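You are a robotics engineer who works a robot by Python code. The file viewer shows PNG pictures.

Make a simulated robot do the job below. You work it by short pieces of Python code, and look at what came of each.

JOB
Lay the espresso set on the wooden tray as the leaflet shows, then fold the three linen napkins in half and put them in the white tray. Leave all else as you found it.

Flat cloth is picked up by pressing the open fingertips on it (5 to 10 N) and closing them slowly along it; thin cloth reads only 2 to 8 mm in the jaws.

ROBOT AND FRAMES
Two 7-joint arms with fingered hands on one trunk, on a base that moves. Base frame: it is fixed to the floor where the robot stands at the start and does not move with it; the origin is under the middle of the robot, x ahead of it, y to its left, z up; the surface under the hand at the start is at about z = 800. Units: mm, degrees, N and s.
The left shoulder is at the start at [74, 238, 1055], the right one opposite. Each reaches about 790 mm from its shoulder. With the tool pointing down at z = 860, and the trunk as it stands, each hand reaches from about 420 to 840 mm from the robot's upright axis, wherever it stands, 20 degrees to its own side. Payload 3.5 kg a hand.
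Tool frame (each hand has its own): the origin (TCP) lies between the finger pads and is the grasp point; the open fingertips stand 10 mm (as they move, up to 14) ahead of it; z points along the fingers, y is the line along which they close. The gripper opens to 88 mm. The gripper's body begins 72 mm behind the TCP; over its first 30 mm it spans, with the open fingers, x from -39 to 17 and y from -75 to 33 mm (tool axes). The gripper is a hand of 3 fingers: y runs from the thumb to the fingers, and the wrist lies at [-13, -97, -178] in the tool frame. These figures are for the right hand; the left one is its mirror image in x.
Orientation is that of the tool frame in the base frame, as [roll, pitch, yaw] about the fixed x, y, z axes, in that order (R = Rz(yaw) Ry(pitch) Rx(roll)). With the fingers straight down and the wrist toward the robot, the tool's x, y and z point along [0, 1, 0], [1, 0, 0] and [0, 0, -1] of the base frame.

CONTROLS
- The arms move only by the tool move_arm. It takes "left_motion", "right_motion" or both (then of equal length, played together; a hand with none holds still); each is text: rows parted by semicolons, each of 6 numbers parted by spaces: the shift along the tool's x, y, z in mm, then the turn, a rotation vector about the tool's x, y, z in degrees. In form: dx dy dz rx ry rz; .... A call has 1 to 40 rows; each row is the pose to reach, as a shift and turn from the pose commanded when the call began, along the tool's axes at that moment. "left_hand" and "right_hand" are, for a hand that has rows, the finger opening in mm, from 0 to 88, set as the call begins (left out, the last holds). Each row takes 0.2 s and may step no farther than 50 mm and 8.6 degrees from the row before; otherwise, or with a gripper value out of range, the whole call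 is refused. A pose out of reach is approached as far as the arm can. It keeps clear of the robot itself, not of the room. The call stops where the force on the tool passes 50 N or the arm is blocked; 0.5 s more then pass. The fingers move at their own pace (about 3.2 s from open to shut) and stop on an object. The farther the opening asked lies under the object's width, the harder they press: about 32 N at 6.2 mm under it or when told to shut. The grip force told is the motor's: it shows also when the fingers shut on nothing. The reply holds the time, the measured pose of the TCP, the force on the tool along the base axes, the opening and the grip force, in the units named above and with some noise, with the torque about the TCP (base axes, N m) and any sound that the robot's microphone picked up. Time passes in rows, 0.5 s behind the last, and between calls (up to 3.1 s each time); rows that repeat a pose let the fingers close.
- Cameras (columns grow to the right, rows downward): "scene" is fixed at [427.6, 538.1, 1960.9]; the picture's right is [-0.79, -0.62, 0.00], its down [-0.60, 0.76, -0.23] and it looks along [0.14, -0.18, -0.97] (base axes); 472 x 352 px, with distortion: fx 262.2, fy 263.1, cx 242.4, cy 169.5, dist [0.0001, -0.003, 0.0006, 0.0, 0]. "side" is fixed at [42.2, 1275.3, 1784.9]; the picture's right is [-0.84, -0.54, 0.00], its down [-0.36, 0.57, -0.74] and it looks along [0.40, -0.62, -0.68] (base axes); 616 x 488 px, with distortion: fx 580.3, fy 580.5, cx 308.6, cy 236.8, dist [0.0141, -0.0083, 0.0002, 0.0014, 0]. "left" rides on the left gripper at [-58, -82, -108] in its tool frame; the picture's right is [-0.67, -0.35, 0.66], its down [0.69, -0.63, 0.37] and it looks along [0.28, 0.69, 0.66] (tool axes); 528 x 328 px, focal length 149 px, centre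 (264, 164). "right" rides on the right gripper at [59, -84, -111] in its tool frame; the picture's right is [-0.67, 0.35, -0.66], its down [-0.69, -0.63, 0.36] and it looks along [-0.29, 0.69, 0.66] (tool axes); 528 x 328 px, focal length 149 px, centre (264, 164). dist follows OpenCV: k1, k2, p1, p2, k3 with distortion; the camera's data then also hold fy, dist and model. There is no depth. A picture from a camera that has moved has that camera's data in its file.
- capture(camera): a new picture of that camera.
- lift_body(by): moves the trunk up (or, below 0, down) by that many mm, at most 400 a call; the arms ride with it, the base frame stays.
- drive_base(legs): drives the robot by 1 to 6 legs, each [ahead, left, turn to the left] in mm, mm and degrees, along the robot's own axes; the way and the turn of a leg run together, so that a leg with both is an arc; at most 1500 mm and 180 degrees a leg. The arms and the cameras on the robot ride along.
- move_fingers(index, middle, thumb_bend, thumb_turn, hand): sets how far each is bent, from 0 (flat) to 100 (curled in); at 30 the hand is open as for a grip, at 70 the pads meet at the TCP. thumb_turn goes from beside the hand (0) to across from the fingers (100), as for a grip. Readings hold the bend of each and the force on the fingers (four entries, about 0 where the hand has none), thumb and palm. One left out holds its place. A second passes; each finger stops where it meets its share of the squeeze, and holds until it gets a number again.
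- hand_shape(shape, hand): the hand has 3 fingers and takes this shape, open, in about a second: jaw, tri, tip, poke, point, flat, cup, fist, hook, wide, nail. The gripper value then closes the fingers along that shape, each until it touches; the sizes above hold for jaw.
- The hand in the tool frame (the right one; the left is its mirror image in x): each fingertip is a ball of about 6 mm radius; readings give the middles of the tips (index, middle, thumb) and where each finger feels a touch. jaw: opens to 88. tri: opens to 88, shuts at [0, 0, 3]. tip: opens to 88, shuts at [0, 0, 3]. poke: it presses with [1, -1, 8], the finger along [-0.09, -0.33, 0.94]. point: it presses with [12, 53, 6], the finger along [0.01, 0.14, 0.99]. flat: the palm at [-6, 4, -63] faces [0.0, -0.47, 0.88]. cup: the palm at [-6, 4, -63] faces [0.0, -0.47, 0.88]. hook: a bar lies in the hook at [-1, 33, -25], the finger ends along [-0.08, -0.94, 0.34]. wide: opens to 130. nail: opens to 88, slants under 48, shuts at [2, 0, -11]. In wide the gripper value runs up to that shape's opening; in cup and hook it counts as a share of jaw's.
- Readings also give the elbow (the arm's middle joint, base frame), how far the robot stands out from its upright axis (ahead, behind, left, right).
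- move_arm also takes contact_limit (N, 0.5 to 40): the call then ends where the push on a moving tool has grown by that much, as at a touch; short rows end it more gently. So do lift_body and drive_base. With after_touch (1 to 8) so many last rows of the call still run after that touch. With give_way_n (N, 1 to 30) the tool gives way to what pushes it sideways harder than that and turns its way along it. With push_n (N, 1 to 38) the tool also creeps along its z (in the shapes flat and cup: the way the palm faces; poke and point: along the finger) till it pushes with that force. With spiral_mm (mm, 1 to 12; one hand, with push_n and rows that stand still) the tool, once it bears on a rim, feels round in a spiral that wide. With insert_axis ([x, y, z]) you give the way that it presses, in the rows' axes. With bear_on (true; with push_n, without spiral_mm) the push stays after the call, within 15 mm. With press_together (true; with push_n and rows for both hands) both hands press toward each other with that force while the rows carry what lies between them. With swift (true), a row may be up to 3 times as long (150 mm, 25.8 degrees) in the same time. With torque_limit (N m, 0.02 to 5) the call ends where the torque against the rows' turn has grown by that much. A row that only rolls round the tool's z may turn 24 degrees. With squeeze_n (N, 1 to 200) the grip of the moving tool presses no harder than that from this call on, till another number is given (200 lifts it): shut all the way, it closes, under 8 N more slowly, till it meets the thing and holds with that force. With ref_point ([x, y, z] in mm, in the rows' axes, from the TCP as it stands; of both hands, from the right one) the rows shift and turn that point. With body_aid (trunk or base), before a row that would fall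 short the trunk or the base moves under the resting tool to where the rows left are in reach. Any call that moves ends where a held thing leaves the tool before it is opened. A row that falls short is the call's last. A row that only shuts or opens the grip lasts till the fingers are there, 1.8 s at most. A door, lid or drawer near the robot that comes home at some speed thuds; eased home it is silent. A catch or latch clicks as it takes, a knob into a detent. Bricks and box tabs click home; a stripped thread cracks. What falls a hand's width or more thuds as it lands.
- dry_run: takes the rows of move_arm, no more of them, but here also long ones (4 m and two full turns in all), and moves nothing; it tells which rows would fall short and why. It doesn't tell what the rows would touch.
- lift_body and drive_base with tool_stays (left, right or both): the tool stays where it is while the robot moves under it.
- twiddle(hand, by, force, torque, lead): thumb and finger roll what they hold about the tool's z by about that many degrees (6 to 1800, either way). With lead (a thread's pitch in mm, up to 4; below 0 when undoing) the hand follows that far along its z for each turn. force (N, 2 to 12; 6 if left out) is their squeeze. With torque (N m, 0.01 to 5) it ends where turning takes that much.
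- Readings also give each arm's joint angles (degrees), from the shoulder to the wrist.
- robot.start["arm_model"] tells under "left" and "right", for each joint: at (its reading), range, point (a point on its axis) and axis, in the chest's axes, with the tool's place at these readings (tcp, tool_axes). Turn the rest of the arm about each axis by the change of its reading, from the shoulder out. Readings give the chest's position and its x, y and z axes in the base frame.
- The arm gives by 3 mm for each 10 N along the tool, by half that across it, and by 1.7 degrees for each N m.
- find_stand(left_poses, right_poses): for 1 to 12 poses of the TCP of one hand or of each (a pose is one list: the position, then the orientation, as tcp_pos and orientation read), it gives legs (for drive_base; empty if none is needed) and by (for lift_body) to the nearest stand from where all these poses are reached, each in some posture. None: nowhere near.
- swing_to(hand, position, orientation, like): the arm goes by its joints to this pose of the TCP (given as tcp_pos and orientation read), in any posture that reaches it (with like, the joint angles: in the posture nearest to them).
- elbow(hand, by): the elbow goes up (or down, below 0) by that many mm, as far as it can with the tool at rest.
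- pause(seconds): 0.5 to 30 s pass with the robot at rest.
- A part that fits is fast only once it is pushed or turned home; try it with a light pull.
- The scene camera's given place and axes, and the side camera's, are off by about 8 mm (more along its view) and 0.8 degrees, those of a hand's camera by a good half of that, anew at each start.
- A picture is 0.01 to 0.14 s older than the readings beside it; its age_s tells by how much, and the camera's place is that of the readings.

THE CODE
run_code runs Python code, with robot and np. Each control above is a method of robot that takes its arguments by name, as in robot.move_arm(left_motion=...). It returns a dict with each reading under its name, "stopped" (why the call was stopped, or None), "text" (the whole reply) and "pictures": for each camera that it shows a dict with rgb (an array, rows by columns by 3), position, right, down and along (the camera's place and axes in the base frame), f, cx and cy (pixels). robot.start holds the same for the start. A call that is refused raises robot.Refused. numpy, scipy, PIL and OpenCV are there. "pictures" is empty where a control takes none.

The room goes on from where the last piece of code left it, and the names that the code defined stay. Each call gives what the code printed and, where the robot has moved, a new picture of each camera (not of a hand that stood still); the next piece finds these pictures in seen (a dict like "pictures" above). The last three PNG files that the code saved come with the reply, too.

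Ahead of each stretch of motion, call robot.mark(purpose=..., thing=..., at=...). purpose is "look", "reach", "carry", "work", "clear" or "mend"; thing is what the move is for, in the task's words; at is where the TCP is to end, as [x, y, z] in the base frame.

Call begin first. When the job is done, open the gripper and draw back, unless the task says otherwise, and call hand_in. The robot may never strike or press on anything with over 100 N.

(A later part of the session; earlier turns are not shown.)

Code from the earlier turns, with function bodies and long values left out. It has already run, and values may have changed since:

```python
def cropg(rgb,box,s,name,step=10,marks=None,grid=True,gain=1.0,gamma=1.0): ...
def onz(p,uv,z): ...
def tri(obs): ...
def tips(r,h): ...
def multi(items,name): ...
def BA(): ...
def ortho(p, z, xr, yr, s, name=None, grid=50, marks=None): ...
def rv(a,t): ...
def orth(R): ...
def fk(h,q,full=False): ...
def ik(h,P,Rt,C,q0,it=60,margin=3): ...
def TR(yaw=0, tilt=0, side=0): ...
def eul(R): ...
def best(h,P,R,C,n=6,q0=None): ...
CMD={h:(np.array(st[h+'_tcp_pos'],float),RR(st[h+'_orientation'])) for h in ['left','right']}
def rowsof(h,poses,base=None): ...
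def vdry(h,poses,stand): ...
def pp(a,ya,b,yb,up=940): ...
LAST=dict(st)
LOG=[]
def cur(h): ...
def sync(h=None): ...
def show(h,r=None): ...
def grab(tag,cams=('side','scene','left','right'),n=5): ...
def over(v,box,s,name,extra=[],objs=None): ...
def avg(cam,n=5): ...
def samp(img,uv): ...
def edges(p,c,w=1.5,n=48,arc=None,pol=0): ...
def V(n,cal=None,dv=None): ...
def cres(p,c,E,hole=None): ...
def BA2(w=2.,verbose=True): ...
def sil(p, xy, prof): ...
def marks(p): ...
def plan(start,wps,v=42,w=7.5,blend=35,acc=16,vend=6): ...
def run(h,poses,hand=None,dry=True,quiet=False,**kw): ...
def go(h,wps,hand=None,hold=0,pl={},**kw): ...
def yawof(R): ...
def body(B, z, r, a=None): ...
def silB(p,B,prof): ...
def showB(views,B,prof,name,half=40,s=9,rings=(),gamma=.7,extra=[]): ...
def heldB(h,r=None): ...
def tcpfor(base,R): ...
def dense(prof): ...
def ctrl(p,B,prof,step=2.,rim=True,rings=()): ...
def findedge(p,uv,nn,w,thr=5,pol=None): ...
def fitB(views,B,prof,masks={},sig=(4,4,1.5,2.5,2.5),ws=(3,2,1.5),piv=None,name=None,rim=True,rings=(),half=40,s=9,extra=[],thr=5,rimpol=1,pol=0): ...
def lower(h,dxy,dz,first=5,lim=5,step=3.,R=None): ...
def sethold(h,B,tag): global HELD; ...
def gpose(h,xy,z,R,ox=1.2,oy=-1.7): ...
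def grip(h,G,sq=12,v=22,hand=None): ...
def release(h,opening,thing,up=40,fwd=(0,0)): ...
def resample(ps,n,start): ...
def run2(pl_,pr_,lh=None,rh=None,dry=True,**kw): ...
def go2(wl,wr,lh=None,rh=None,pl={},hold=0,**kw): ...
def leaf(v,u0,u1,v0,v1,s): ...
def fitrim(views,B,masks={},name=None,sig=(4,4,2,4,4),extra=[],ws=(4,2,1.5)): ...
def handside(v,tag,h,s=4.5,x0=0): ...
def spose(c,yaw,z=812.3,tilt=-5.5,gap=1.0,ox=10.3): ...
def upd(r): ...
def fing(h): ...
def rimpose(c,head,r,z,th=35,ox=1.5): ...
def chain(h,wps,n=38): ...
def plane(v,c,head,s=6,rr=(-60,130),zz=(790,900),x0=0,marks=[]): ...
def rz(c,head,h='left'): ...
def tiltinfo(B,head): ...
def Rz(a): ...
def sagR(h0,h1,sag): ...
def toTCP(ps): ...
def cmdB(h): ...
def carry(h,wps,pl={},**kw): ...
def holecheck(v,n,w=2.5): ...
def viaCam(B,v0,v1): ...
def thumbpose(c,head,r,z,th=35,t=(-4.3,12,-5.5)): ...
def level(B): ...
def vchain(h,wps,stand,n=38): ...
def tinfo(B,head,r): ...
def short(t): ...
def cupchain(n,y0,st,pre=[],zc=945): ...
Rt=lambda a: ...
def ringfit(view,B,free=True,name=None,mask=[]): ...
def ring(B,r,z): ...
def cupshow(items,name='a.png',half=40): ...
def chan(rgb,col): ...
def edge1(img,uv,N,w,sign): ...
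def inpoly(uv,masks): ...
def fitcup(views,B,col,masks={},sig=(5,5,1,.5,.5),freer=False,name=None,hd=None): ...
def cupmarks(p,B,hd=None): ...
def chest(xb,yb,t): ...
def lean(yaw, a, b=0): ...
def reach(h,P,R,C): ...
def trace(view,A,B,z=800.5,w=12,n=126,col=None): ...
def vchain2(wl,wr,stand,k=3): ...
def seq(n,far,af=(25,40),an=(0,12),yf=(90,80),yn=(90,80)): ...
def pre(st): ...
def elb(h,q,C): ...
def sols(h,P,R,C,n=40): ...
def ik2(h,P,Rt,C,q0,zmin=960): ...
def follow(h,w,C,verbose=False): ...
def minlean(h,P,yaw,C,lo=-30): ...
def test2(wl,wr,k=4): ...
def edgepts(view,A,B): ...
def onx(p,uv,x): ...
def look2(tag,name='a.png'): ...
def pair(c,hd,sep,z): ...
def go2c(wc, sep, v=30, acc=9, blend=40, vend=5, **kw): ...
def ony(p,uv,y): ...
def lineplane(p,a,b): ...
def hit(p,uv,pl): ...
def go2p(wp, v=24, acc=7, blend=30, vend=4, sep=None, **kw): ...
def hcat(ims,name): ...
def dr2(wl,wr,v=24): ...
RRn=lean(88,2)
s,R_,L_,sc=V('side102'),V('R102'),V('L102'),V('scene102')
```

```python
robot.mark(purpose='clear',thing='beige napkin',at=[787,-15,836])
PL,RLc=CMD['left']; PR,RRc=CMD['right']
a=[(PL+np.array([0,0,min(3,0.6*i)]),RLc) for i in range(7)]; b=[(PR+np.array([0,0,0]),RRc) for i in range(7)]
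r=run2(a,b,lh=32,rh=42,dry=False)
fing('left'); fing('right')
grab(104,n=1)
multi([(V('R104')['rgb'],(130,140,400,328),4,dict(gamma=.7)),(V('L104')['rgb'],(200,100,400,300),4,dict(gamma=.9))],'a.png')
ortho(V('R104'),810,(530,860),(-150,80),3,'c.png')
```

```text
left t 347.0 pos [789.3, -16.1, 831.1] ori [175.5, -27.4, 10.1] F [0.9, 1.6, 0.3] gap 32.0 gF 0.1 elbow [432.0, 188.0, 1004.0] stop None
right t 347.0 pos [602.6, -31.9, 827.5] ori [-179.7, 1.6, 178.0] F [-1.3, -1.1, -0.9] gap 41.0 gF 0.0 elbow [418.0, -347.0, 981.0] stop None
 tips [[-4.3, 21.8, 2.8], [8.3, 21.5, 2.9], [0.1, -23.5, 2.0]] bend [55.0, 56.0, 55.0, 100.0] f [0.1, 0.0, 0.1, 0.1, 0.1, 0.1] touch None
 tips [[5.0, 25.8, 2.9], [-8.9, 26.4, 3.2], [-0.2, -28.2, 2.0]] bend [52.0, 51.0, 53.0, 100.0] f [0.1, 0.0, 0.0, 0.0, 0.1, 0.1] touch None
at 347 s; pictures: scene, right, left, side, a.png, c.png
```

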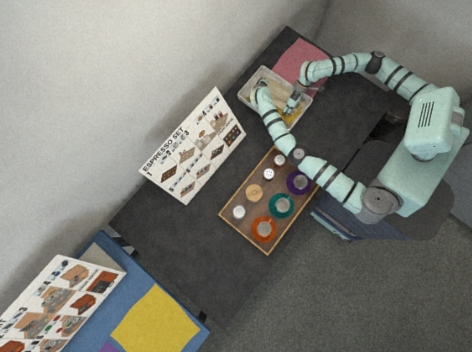

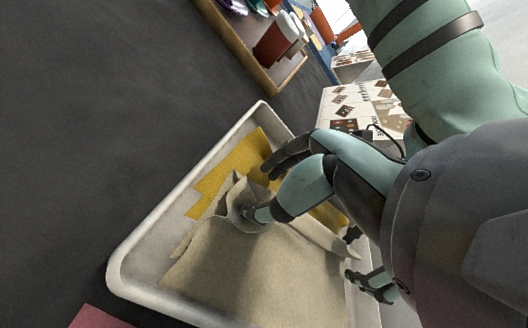

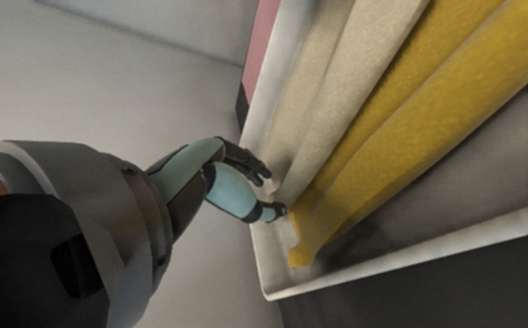

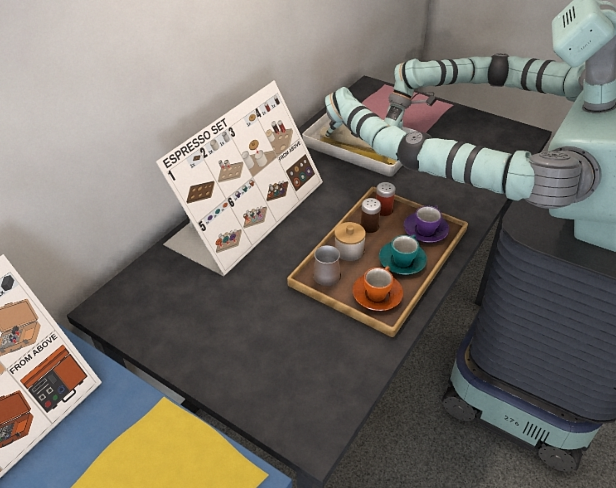

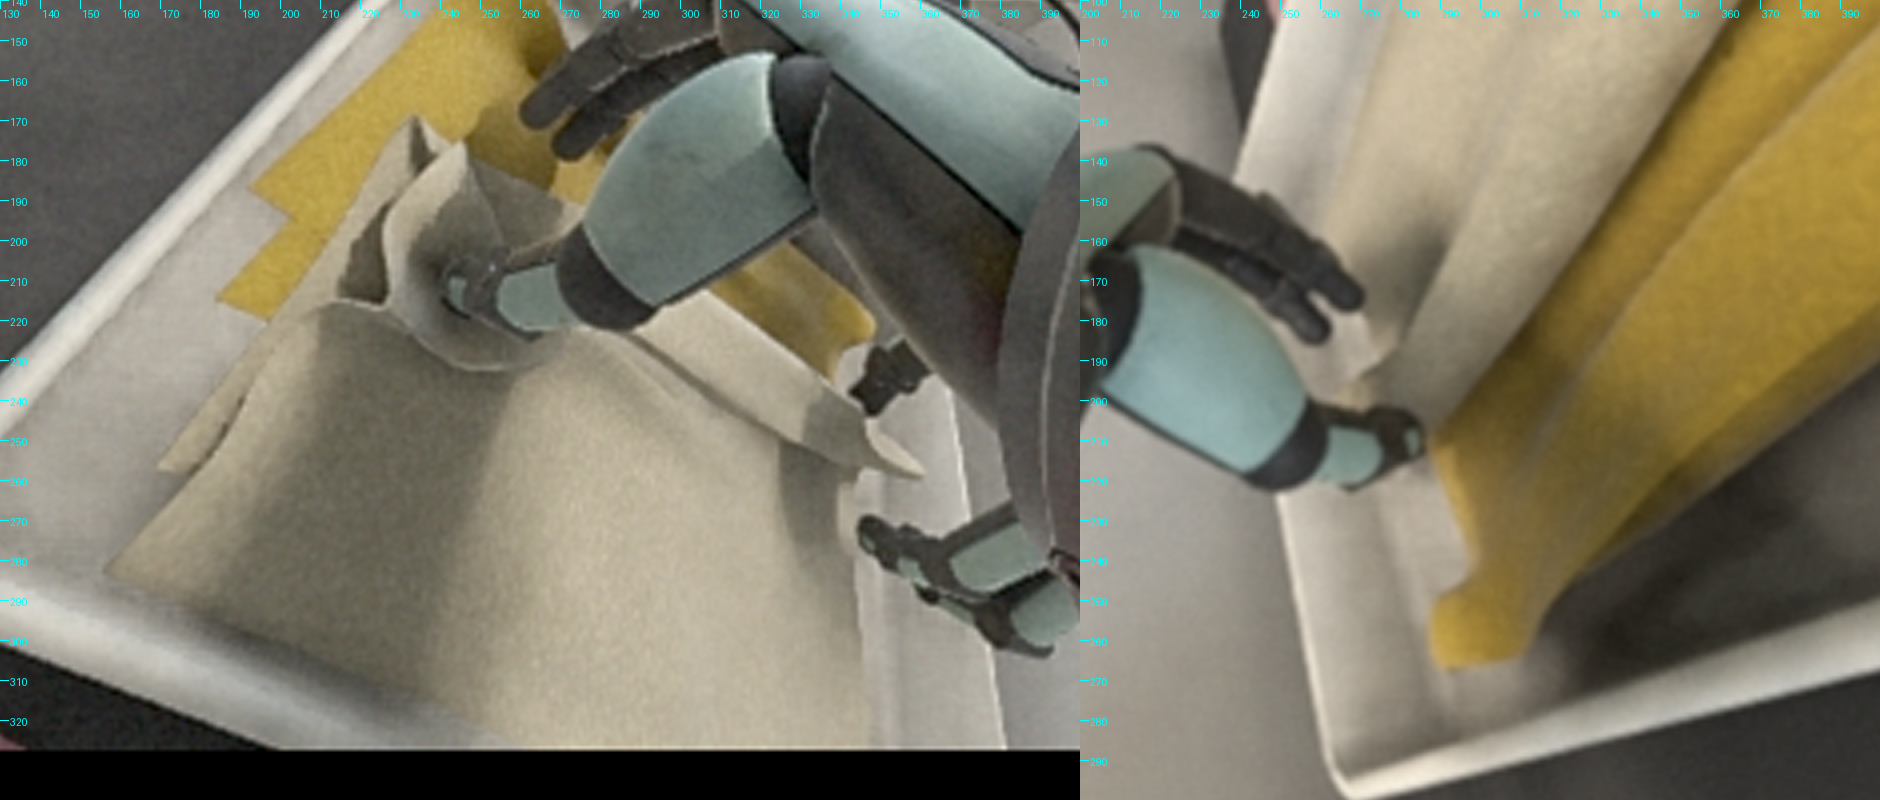

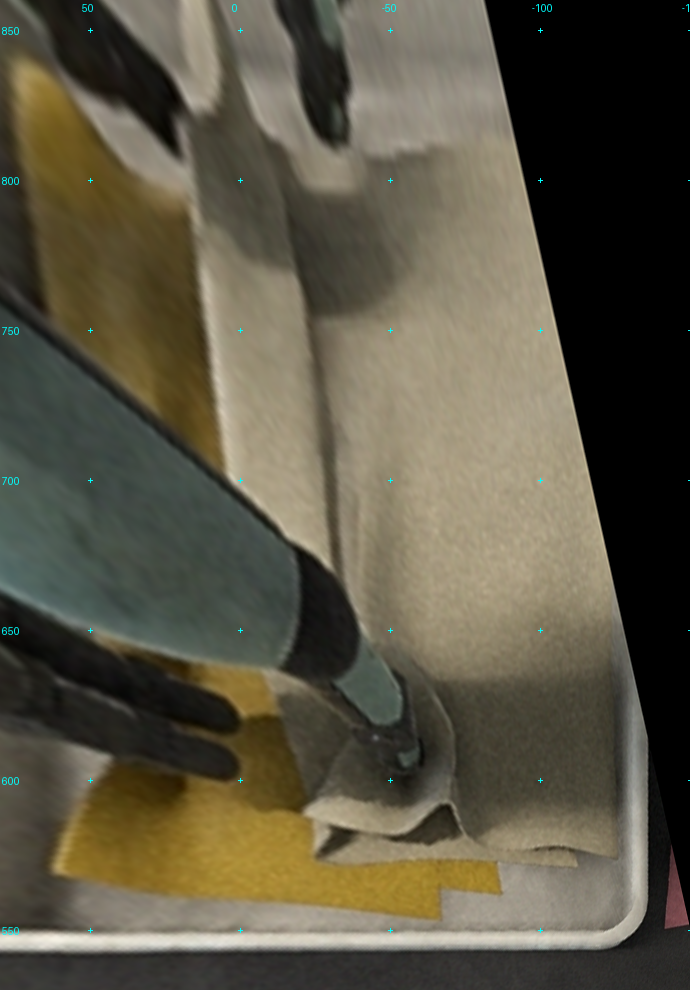

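```python
robot.mark(purpose='work',thing='smooth beige napkin',at=[602,-2,835])
PL,RLc=CMD['left']; PR,RRc=CMD['right']
N=7
a=[(PL+np.array([-4,0,20])*((i+1)/N)**1.5,RLc) for i in range(N)]
b=[(PR+np.array([0,28,4])*(i+1)/N,lean(88,2,8*(i+1)/N)) for i in range(N)]
r=run2(a,b,dry=False)
print(tips(LAST,'right'))
grab(105,n=1)
multi([(V('R105')['rgb'],(130,140,400,328),4,dict(gamma=.7)),(V('L105')['rgb'],(200,100,400,300),4,dict(gamma=.9))],'a.png')
ortho(V('R105'),810,(530,860),(-150,80),3,'c.png')
```

```text
left t 349.5 pos [783.9, -14.9, 851.1] ori [175.5, -27.4, 10.1] F [0.1, 1.1, -0.2] gap 32.0 gF 0.1 elbow [433.0, 205.0, 1010.0] stop None
right t 349.5 pos [602.8, -5.1, 831.9] ori [172.3, 1.7, 177.6] F [0.0, -0.3, -1.2] gap 41.0 gF 0.0 elbow [415.0, -342.0, 963.0] stop None
[[598.9  21.  832.3]
 [612.8  21.1 832.5]
 [602.  -32.8 826.1]]
at 349 s; pictures: scene, right, left, side, a.png, c.png
```

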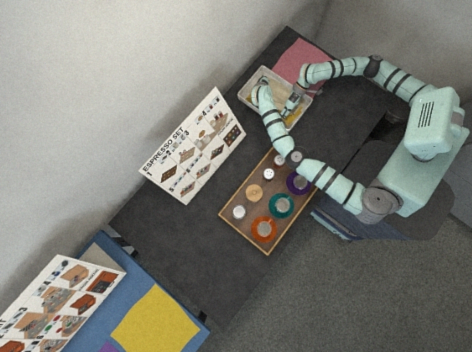

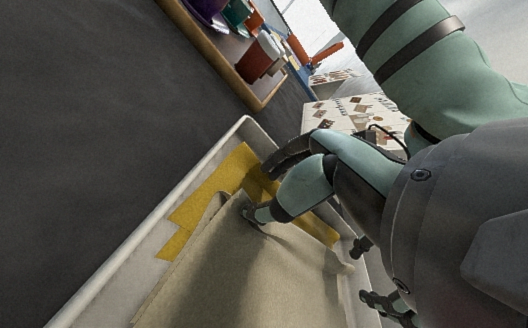

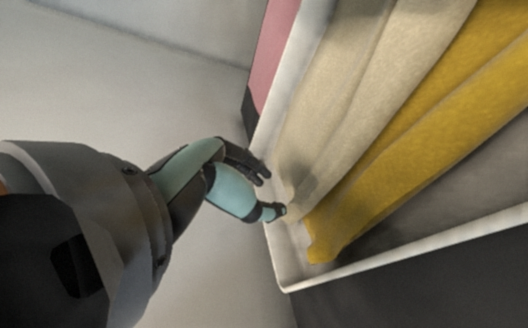

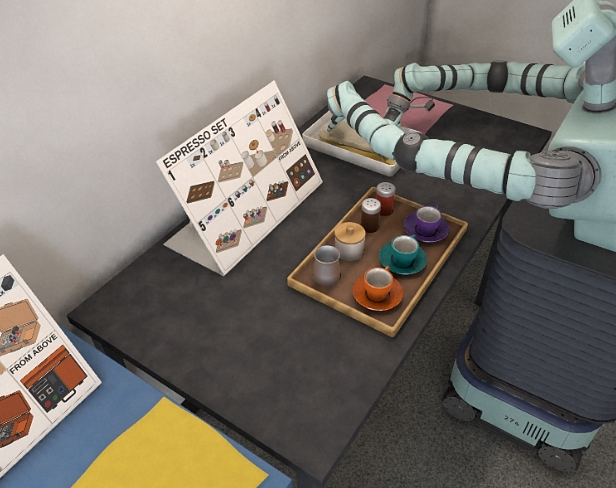

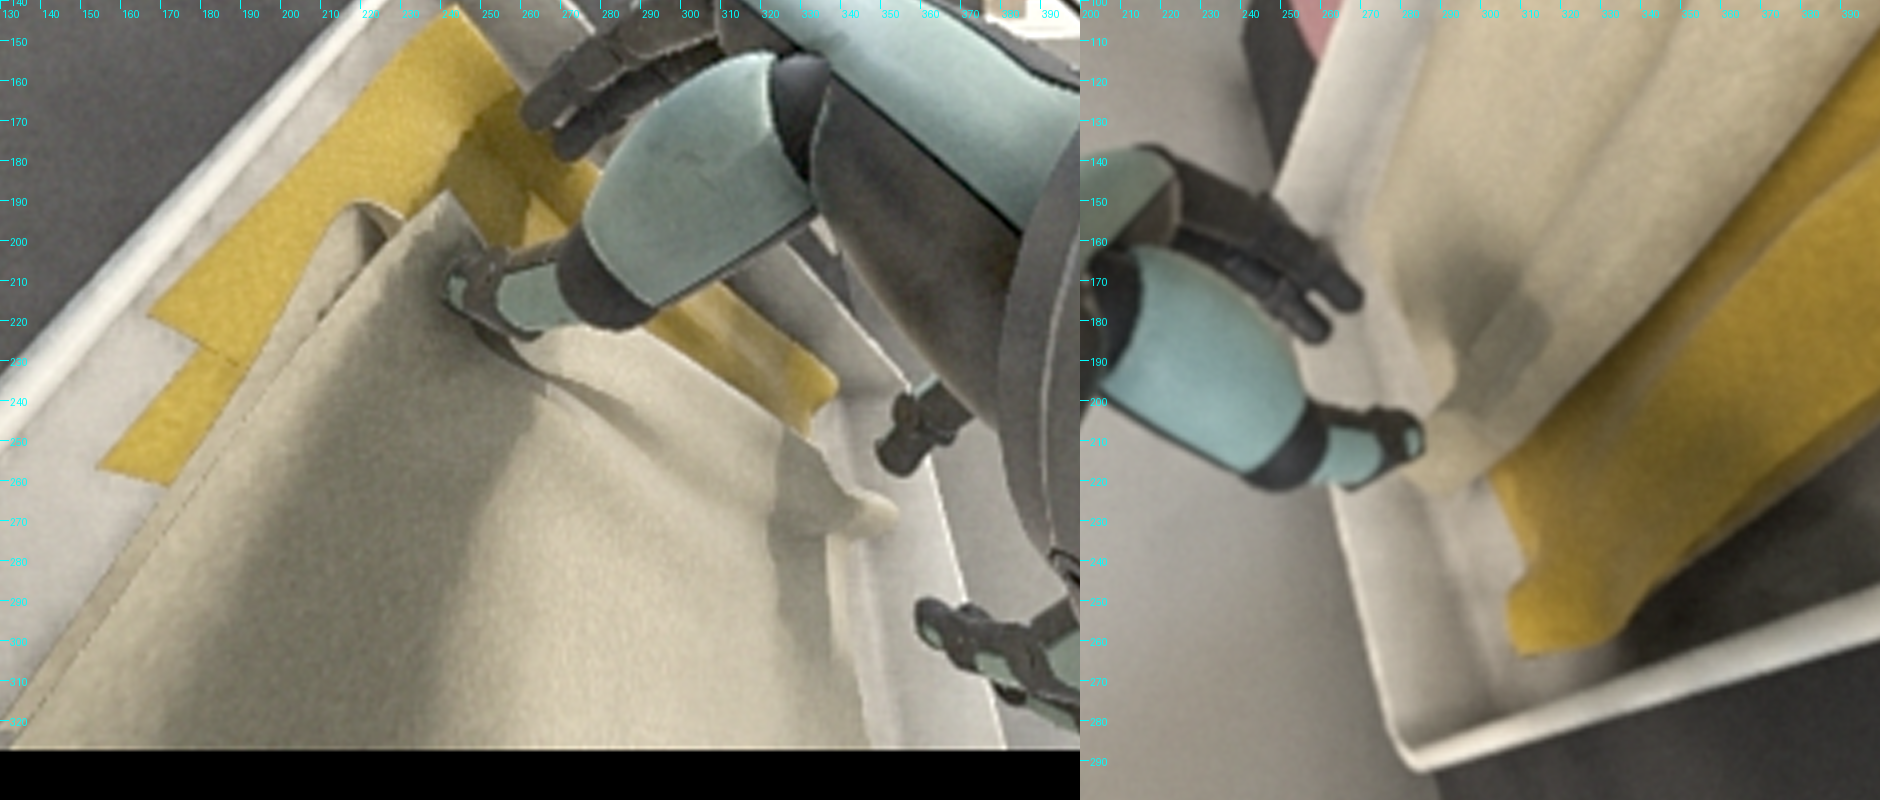

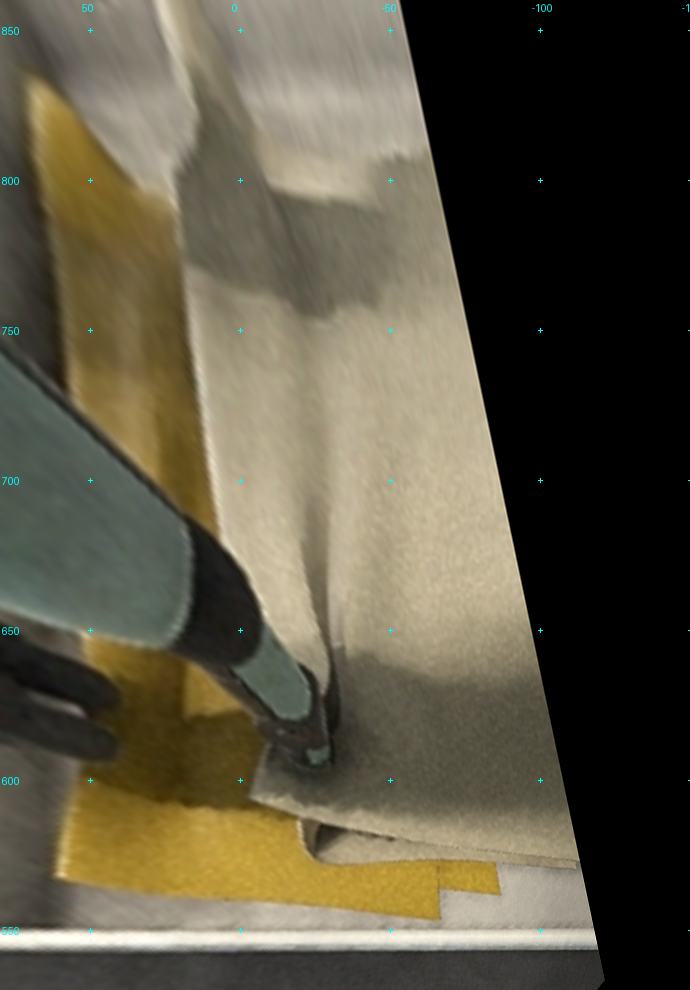

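```python
robot.mark(purpose='clear',thing='beige napkin',at=[602,-5,870])
PL,RLc=CMD['left']; PR,RRc=CMD['right']
r=go2([(PL+np.array([-14,4,40]),lean(-81,26))],[(PR+np.array([0,-3,36]),lean(88,2,4))],pl=dict(v=9,acc=3,vend=7),dry=False)
grab(106,n=1)
multi([(V('R106')['rgb'],(130,140,400,328),4,dict(gamma=.7)),(V('L106')['rgb'],(200,60,440,300),3,dict(gamma=.9))],'a.png')
hcat([ortho(V('R106'),812,(530,860),(-150,80),3),ortho(V('L106'),812,(530,860),(-150,80),3)],'c.png')
```

```text
left t 351.5 pos [768.9, -11.3, 892.1] ori [175.9, -25.6, 9.5] F [-0.3, 0.7, -0.8] gap 32.0 gF 0.0 elbow [434.0, 228.0, 1035.0] stop None
right t 351.5 pos [603.0, -7.3, 867.1] ori [176.1, 1.9, 177.7] F [0.0, -0.1, -2.0] gap 41.0 gF 0.1 elbow [424.0, -338.0, 997.0] stop None
at 352 s; pictures: scene, right, left, side, a.png, c.png
```

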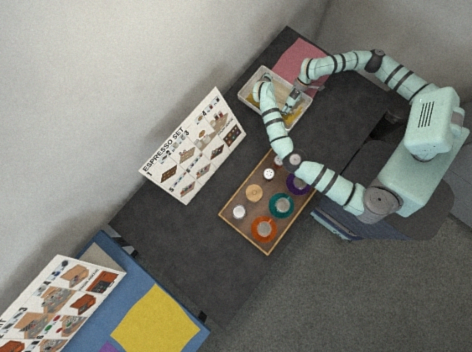

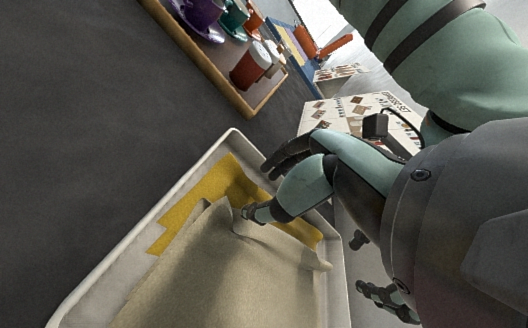

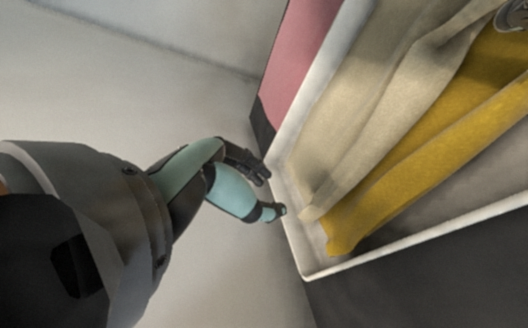

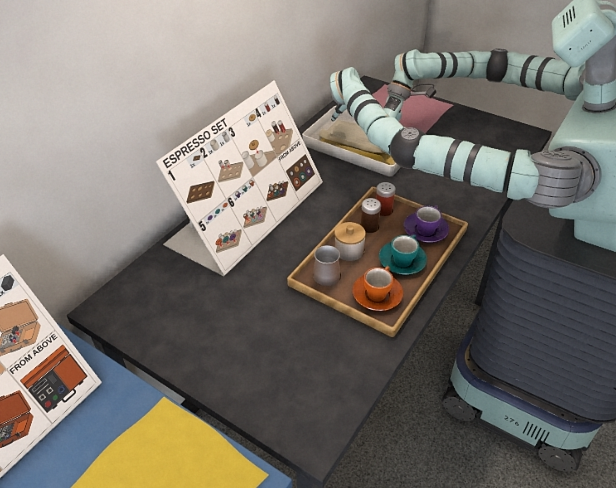

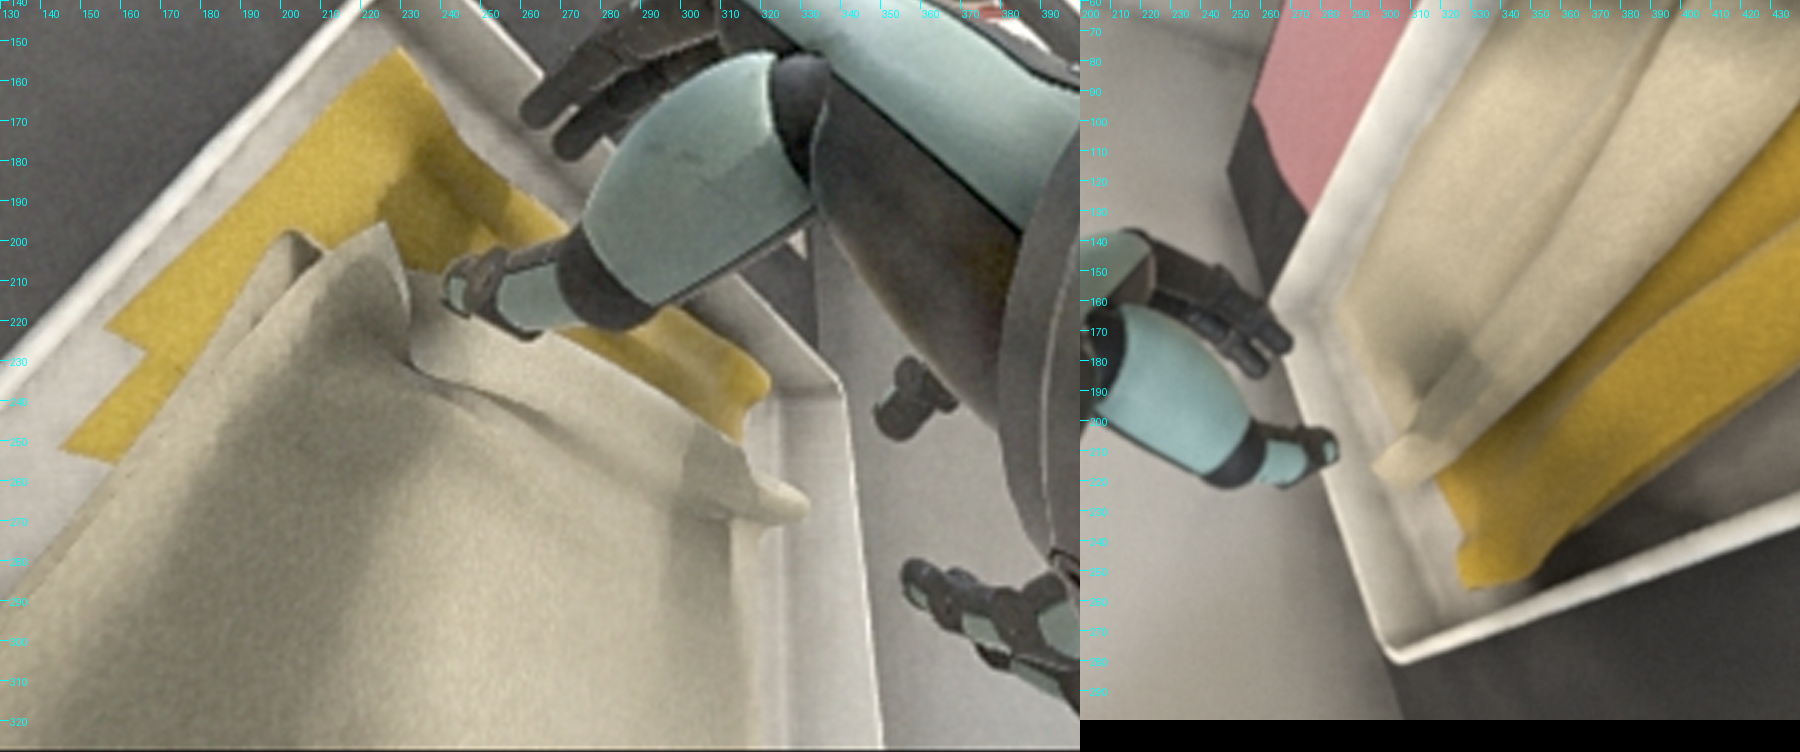

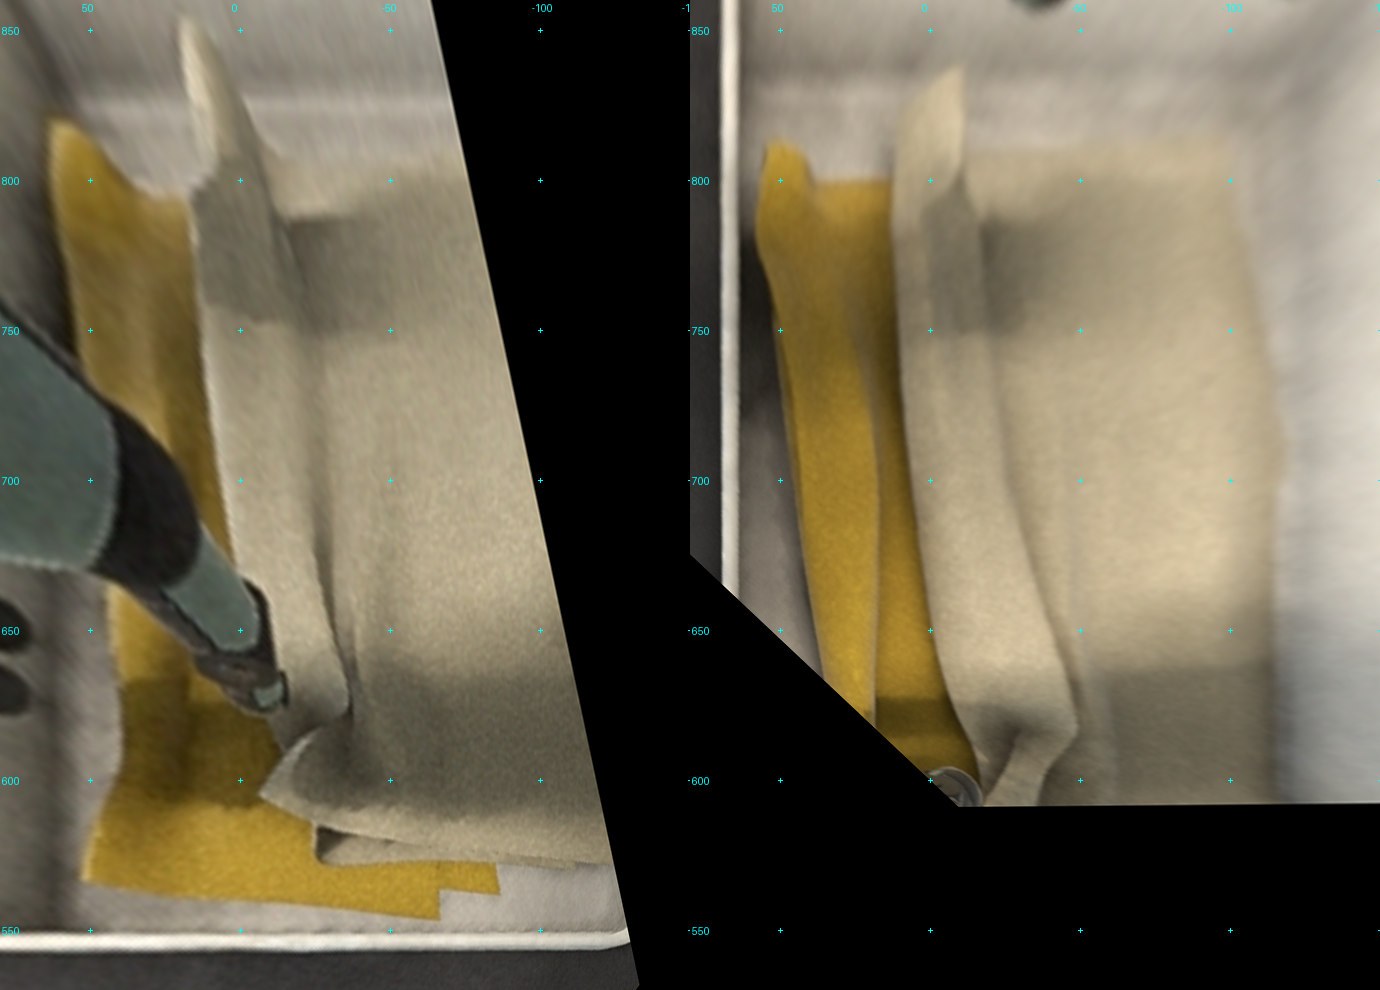

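```python
print(tri([(V('R106'),(226,195.3)),(V('R105'),(241.5,187))]))
grab(107,cams=('side','scene','left'),n=3)
multi([(V('L107')['rgb'],(380,0,528,110),6,dict(gamma=.8)),(V('side107')['rgb'],(295,90,425,190),7,dict(gamma=.8))],'a.png')
```

```text
(array([593.3,  -7. , 814. ]), [array([-0.7, -0.9]), array([0.8, 1.1])])
at 352 s; pictures: a.png
```

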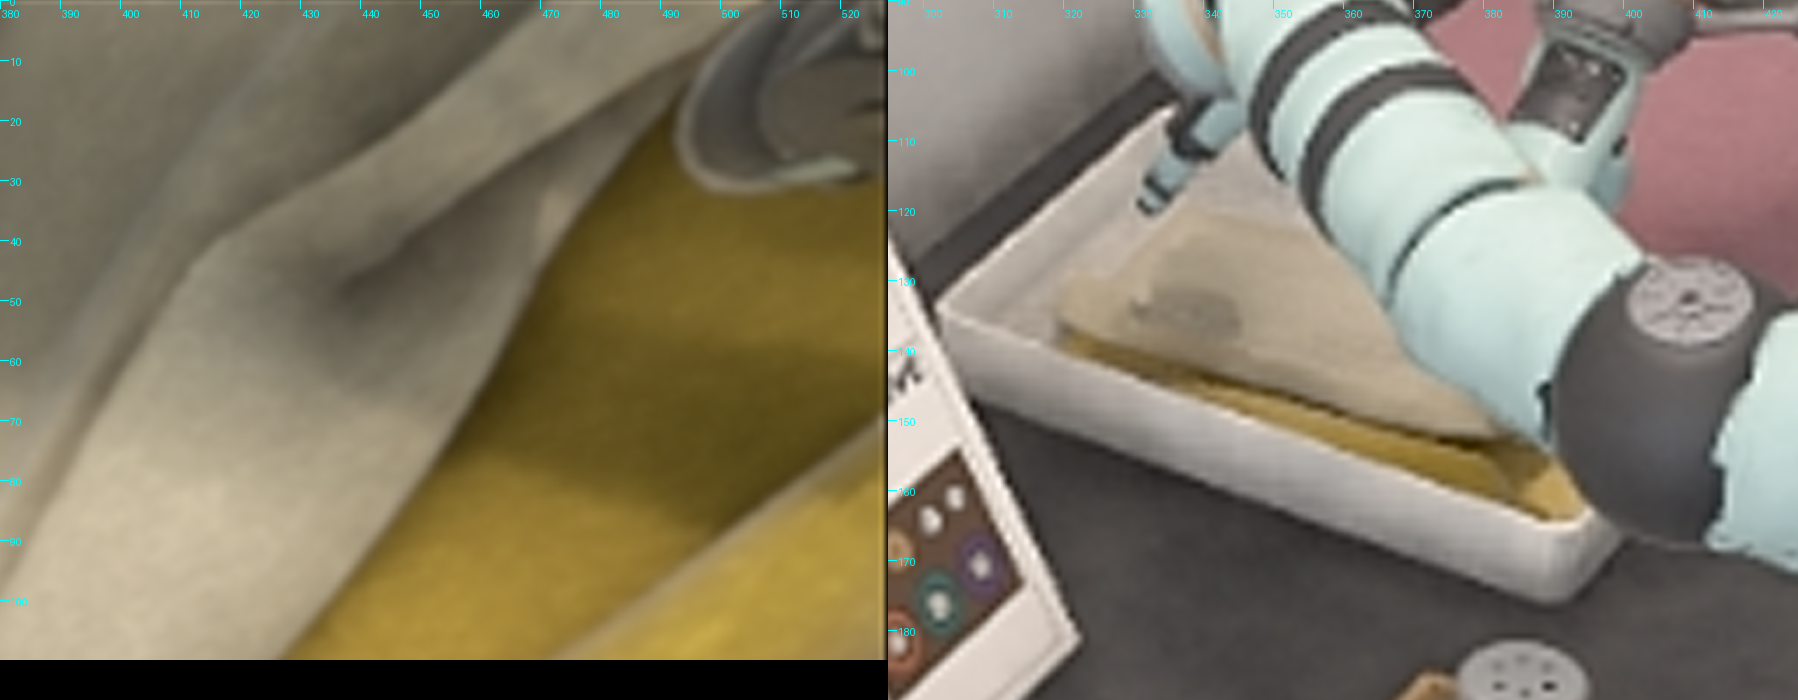

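```python
for i,l in enumerate(LOG):
    if 'clock' in l and 235<l['clock']<330 and 'left_tcp_pos' in l:
        for h in ('left','right'):
            if l[h+'_tcp_pos'][2]<830 and l[h+'_tcp_pos'][0]<540:
                T=tips(l,h)
                print(i,l['clock'],h[0],l[h+'_tcp_pos'],l[h+'_orientation'],'F',l.get(h+'_mean force',l[h+'_force']),'T',l[h+'_torque'],'g',l[h+'_finger_gap'],'tipz',np.round(T[:,2],1),'y',np.round(T[:,1]))
```

```text
113 238.3 l [302.8, -258.1, 815.4] [-180.0, 0.0, -4.8] F [-0.1, 1.7, -1.4] T [-0.36, 0.02, 0.16] g 54.7 tipz [812.8 811.7 813.4] y [-291. -293. -223.]
113 238.3 r [492.9, -275.8, 815.4] [176.9, 19.6, 174.8] F [-0.2, 0.1, 3.0] T [-0.18, -0.02, -0.02] g 55.6 tipz [813.6 817.8 810.4] y [-241. -244. -310.]
114 239.5 l [302.9, -258.4, 810.0] [179.8, -0.2, -4.8] F [1.92, -1.43, 8.77] T [-0.14, 0.13, 0.07] g 54.7 tipz [807.5 806.6 808.8] y [-292. -293. -225.]
114 239.5 r [492.8, -274.5, 811.0] [178.6, 19.8, 174.8] F [-0.42, -0.72, 4.0] T [-0.02, -0.04, 0.05] g 55.6 tipz [808.2 812.5 806.9] y [-240. -243. -309.]
115 243.6 l [304.2, -259.4, 810.4] [179.7, 0.0, -4.7] F [0.0, -1.1, 3.0] T [-0.26, -0.12, 0.1] g 0.0 tipz [807.3 807.7 808.6] y [-269. -260. -257.]
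115 243.6 r [493.4, -275.1, 812.0] [178.7, 19.8, 174.9] F [0.2, -0.2, 1.0] T [-0.01, -0.08, 0.0] g 0.0 tipz [809.  814.5 815.8] y [-255. -285. -259.]
116 245.6 l [300.0, -232.1, 810.9] [179.8, 0.0, -4.7] F [-0.4, -0.9, 1.1] T [0.09, -0.09, 0.08] g 42.3 tipz [807.9 808.2 809.7] y [-259. -260. -204.]
116 245.6 r [493.8, -273.9, 827.7] [-179.9, 0.3, 175.2] F [-1.3, 0.4, 1.0] T [-0.11, -0.08, -0.26] g 55.8 tipz [824.5 824.5 824.3] y [-240. -241. -309.]
117 248.3 l [300.1, -232.1, 809.3] [179.6, -0.1, -4.8] F [-0.91, -3.18, 5.66] T [-0.22, -0.17, 0.0] g 88.7 tipz [806.8 806.4 808.2] y [-280. -283. -181.]
117 248.3 r [493.7, -274.1, 827.5] [-179.9, 0.4, 175.2] F [-0.91, 0.39, 0.92] T [-0.15, -0.1, -0.03] g 55.8 tipz [824.3 824.3 824.1] y [-241. -241. -309.]
118 250.8 l [305.1, -189.8, 813.2] [170.8, -0.7, -4.8] F [1.0, -1.4, 1.1] T [0.25, 0.11, -0.08] g 101.8 tipz [818.2 817.8 806.4] y [-238. -240. -133.]
118 250.8 r [493.8, -274.0, 827.7] [-179.9, 0.4, 175.2] F [-0.5, 0.4, 1.1] T [-0.03, -0.15, -0.1] g 55.8 tipz [824.5 824.5 824.3] y [-240. -241. -309.]
119 252.4 l [304.9, -187.8, 815.2] [171.4, -0.7, -4.8] F [0.7, 5.1, 6.9] T [0.37, 0.09, -0.01] g 81.8 tipz [819.7 818.6 807. ] y [-236. -238. -139.]
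119 252.4 r [493.7, -273.3, 827.5] [-179.8, 0.3, 175.2] F [-0.1, 0.4, 0.8] T [-0.22, -0.17, -0.17] g 55.8 tipz [824.3 824.2 824.1] y [-240. -241. -308.]
120 255.2 l [302.5, -254.6, 812.7] [177.5, 0.0, -5.3] F [0.2, 2.0, -0.4] T [-0.3, -0.02, 0.09] g 58.3 tipz [809.7 811.1 808.1] y [-287. -289. -221.]
120 255.2 r [487.4, -270.4, 813.1] [179.6, -0.2, 174.4] F [0.1, -1.5, 1.4] T [0.14, 0.1, -0.02] g 55.8 tipz [810.3 810.1 809.4] y [-237. -238. -305.]
121 256.6 l [301.5, -253.8, 811.2] [177.9, -0.1, -5.3] F [1.49, 2.5, 8.95] T [0.22, 0.0, 0.01] g 50.3 tipz [807.8 807.8 808.1] y [-282. -283. -220.]
121 256.6 r [486.9, -269.3, 810.1] [179.6, -0.1, 174.4] F [0.43, -1.21, 5.75] T [0.26, -0.01, 0.04] g 56.1 tipz [807.2 807.4 807.7] y [-236. -237. -305.]
122 257.8 l [301.8, -254.6, 811.0] [178.1, 0.0, -5.3] F [-0.5, -1.7, 1.0] T [0.13, -0.03, 0.0] g 31.5 tipz [807.7 806.4 808.1] y [-270. -272. -226.]
122 257.8 r [487.2, -270.5, 809.9] [179.6, -0.2, 174.4] F [0.2, -1.4, 0.7] T [0.03, 0.18, -0.06] g 31.6 tipz [808.3 808.9 807.4] y [-255. -250. -289.]
123 260.8 l [302.2, -260.4, 812.0] [179.5, 0.0, -5.3] F [-0.9, 0.5, -0.1] T [-0.09, -0.14, 0.06] g 33.8 tipz [808.9 808.3 809.2] y [-283. -283. -236.]
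123 260.8 r [487.2, -269.6, 810.7] [179.7, -0.2, 174.4] F [0.7, -0.3, 1.7] T [0.09, 0.11, 0.02] g 14.5 tipz [807.8 807.9 807.4] y [-256. -258. -283.]
124 261.9 l [301.2, -261.0, 810.7] [179.6, -0.1, -5.3] F [0.98, 0.98, 11.72] T [0.25, -0.19, 0.02] g 33.8 tipz [807.6 808.9 807.4] y [-284. -285. -237.]
124 261.9 r [487.1, -269.2, 810.2] [179.7, -0.1, 174.3] F [0.42, -1.24, 8.02] T [0.22, -0.01, -0.05] g 15.6 tipz [807.3 807.3 808.1] y [-256. -257. -283.]
125 262.8 l [301.4, -261.1, 810.6] [-179.7, -0.1, -5.3] F [0.5, 1.2, 9.6] T [-0.17, -0.11, 0.05] g 34.0 tipz [807.2 808.5 808.4] y [-284. -285. -238.]
125 262.8 r [487.7, -269.4, 810.8] [179.5, 0.0, 174.3] F [1.3, 0.1, 10.7] T [0.25, -0.01, -0.02] g 11.2 tipz [806.1 806.8 807.9] y [-256. -257. -282.]
126 265.4 l [301.1, -261.9, 810.0] [-179.7, -0.2, -5.3] F [-0.78, -1.82, 10.29] T [-0.04, -0.24, 0.06] g 5.8 tipz [808.4 806.3 808.8] y [-266. -266. -255.]
126 265.4 r [486.6, -270.0, 810.3] [179.7, -0.1, 174.3] F [-1.3, -2.94, 8.74] T [0.13, 0.06, -0.11] g 0.5 tipz [807.1 807.  808. ] y [-264. -266. -277.]
127 266.5 l [301.8, -262.0, 810.0] [-179.7, -0.1, -5.3] F [-0.53, -3.73, 11.47] T [0.01, -0.19, 0.08] g 5.6 tipz [808.4 806.3 808.8] y [-266. -266. -255.]
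127 266.5 r [486.8, -270.2, 810.5] [179.7, -0.2, 174.3] F [-1.71, -1.43, 6.89] T [0.17, 0.06, -0.1] g 0.0 tipz [806.6 808.8 808.1] y [-266. -267. -277.]
141 318.7 l [499.1, 10.9, 814.6] [-179.9, 0.0, -1.3] F [-1.5, 1.0, 1.0] T [-0.1, -0.09, 0.16] g 58.5 tipz [810.4 810.8 811.9] y [-23. -25.  47.]
141 318.7 r [309.6, 16.6, 813.5] [179.7, 0.1, 178.1] F [-2.3, -0.8, 1.1] T [0.02, -0.31, -0.26] g 57.8 tipz [810.  810.5 811.7] y [ 52.  52. -19.]
142 319.8 l [499.1, 10.3, 810.1] [179.8, -0.3, -1.3] F [0.68, 0.85, 7.55] T [-0.28, 0.07, 0.08] g 58.1 tipz [806.1 806.6 807.2] y [-23. -25.  46.]
142 319.8 r [309.9, 16.5, 809.9] [179.6, 0.2, 178.5] F [-0.75, -1.69, 8.88] T [-0.05, -0.46, -0.21] g 57.5 tipz [806.4 806.4 808.1] y [ 52.  50. -19.]
143 321.5 l [499.0, 9.0, 809.2] [179.8, -0.3, -1.4] F [0.64, -3.0, 4.25] T [-0.32, 0.15, -0.03] g 19.7 tipz [808.1 806.6 810.4] y [  4. -11.  16.]
143 321.5 r [309.1, 16.9, 808.4] [179.5, 0.1, 178.6] F [-1.17, -0.34, 3.35] T [0.11, -0.33, -0.01] g 19.6 tipz [808.3 806.4 810.1] y [22. 32. 10.]
144 324.4 l [498.2, 9.2, 810.4] [179.9, -0.1, -1.3] F [-2.1, -1.7, 7.1] T [-0.23, 0.17, 0.04] g 5.3 tipz [808.1 808.9 809.3] y [ 6.  0. 17.]
144 324.4 r [309.0, 29.8, 811.4] [-178.4, -0.1, 178.6] F [-0.5, -1.0, 0.0] T [0.05, 0.05, 0.03] g 30.4 tipz [808.3 807.7 808.9] y [51. 52.  7.]
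145 325.3 l [498.2, 9.2, 810.3] [179.9, -0.1, -1.3] F [-1.78, -1.74, 7.0] T [-0.23, 0.18, 0.03] g 5.3 tipz [808.  808.8 809.2] y [ 6.  0. 17.]
145 325.3 r [309.1, 30.4, 810.7] [-178.7, -0.1, 178.6] F [-0.13, -0.47, 6.0] T [0.21, -0.02, 0.03] g 30.8 tipz [807.7 807.2 808.1] y [52. 51.  8.]
146 327.5 l [498.7, 10.4, 810.5] [179.9, -0.2, -1.3] F [-0.61, -1.33, 7.18] T [-0.17, 0.07, 0.07] g 0.3 tipz [806.  807.7 808.5] y [ 7.  1. 18.]
146 327.5 r [308.8, 18.3, 812.3] [-178.6, 0.0, 178.6] F [-0.32, 4.7, 6.34] T [0.02, -0.09, -0.14] g 0.0 tipz [808.4 806.8 810.8] y [34. 21. 18.]
at 352 s; pictures: none, as the robot has not moved
```

```python
im=ortho(V('scene107'),801,(520,840),(-430,-100),3,marks=[[(555,-143),(805,-146),(805,-395),(551,-392),(555,-143)],[(591,-269.5)],[(780,-272)]])
im2=ortho(V('side107'),801,(520,840),(-430,-100),3,marks=[[(555,-143),(805,-146),(805,-395),(551,-392),(555,-143)],[(591,-269.5)],[(780,-272)]])
hcat([im,im2],'a.png')
RN=lean(90,0,0.6); RF=lean(-90,0,-0.3)
wl=[((620,-40,930),lean(-88,4)),((620,-40,930),lean(-88,4)),((620,-40,930),lean(-88,4)),((540,-200,880),RF),((520,-290,812),RF),((520,-280,980),RF),((790,15,980),lean(-82,26))]
wr=[((597,-150,885),RN),((591,-269.5,812),RN),((591,-244,812),RN),((330,-255,816),RN),((330,-255,816),RN),((330,-265,980),RN),((602,15,980),lean(88,2))]
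print(test2(wl,wr,5))
```

```text
ok
at 352 s; pictures: scene, side, a.png
```

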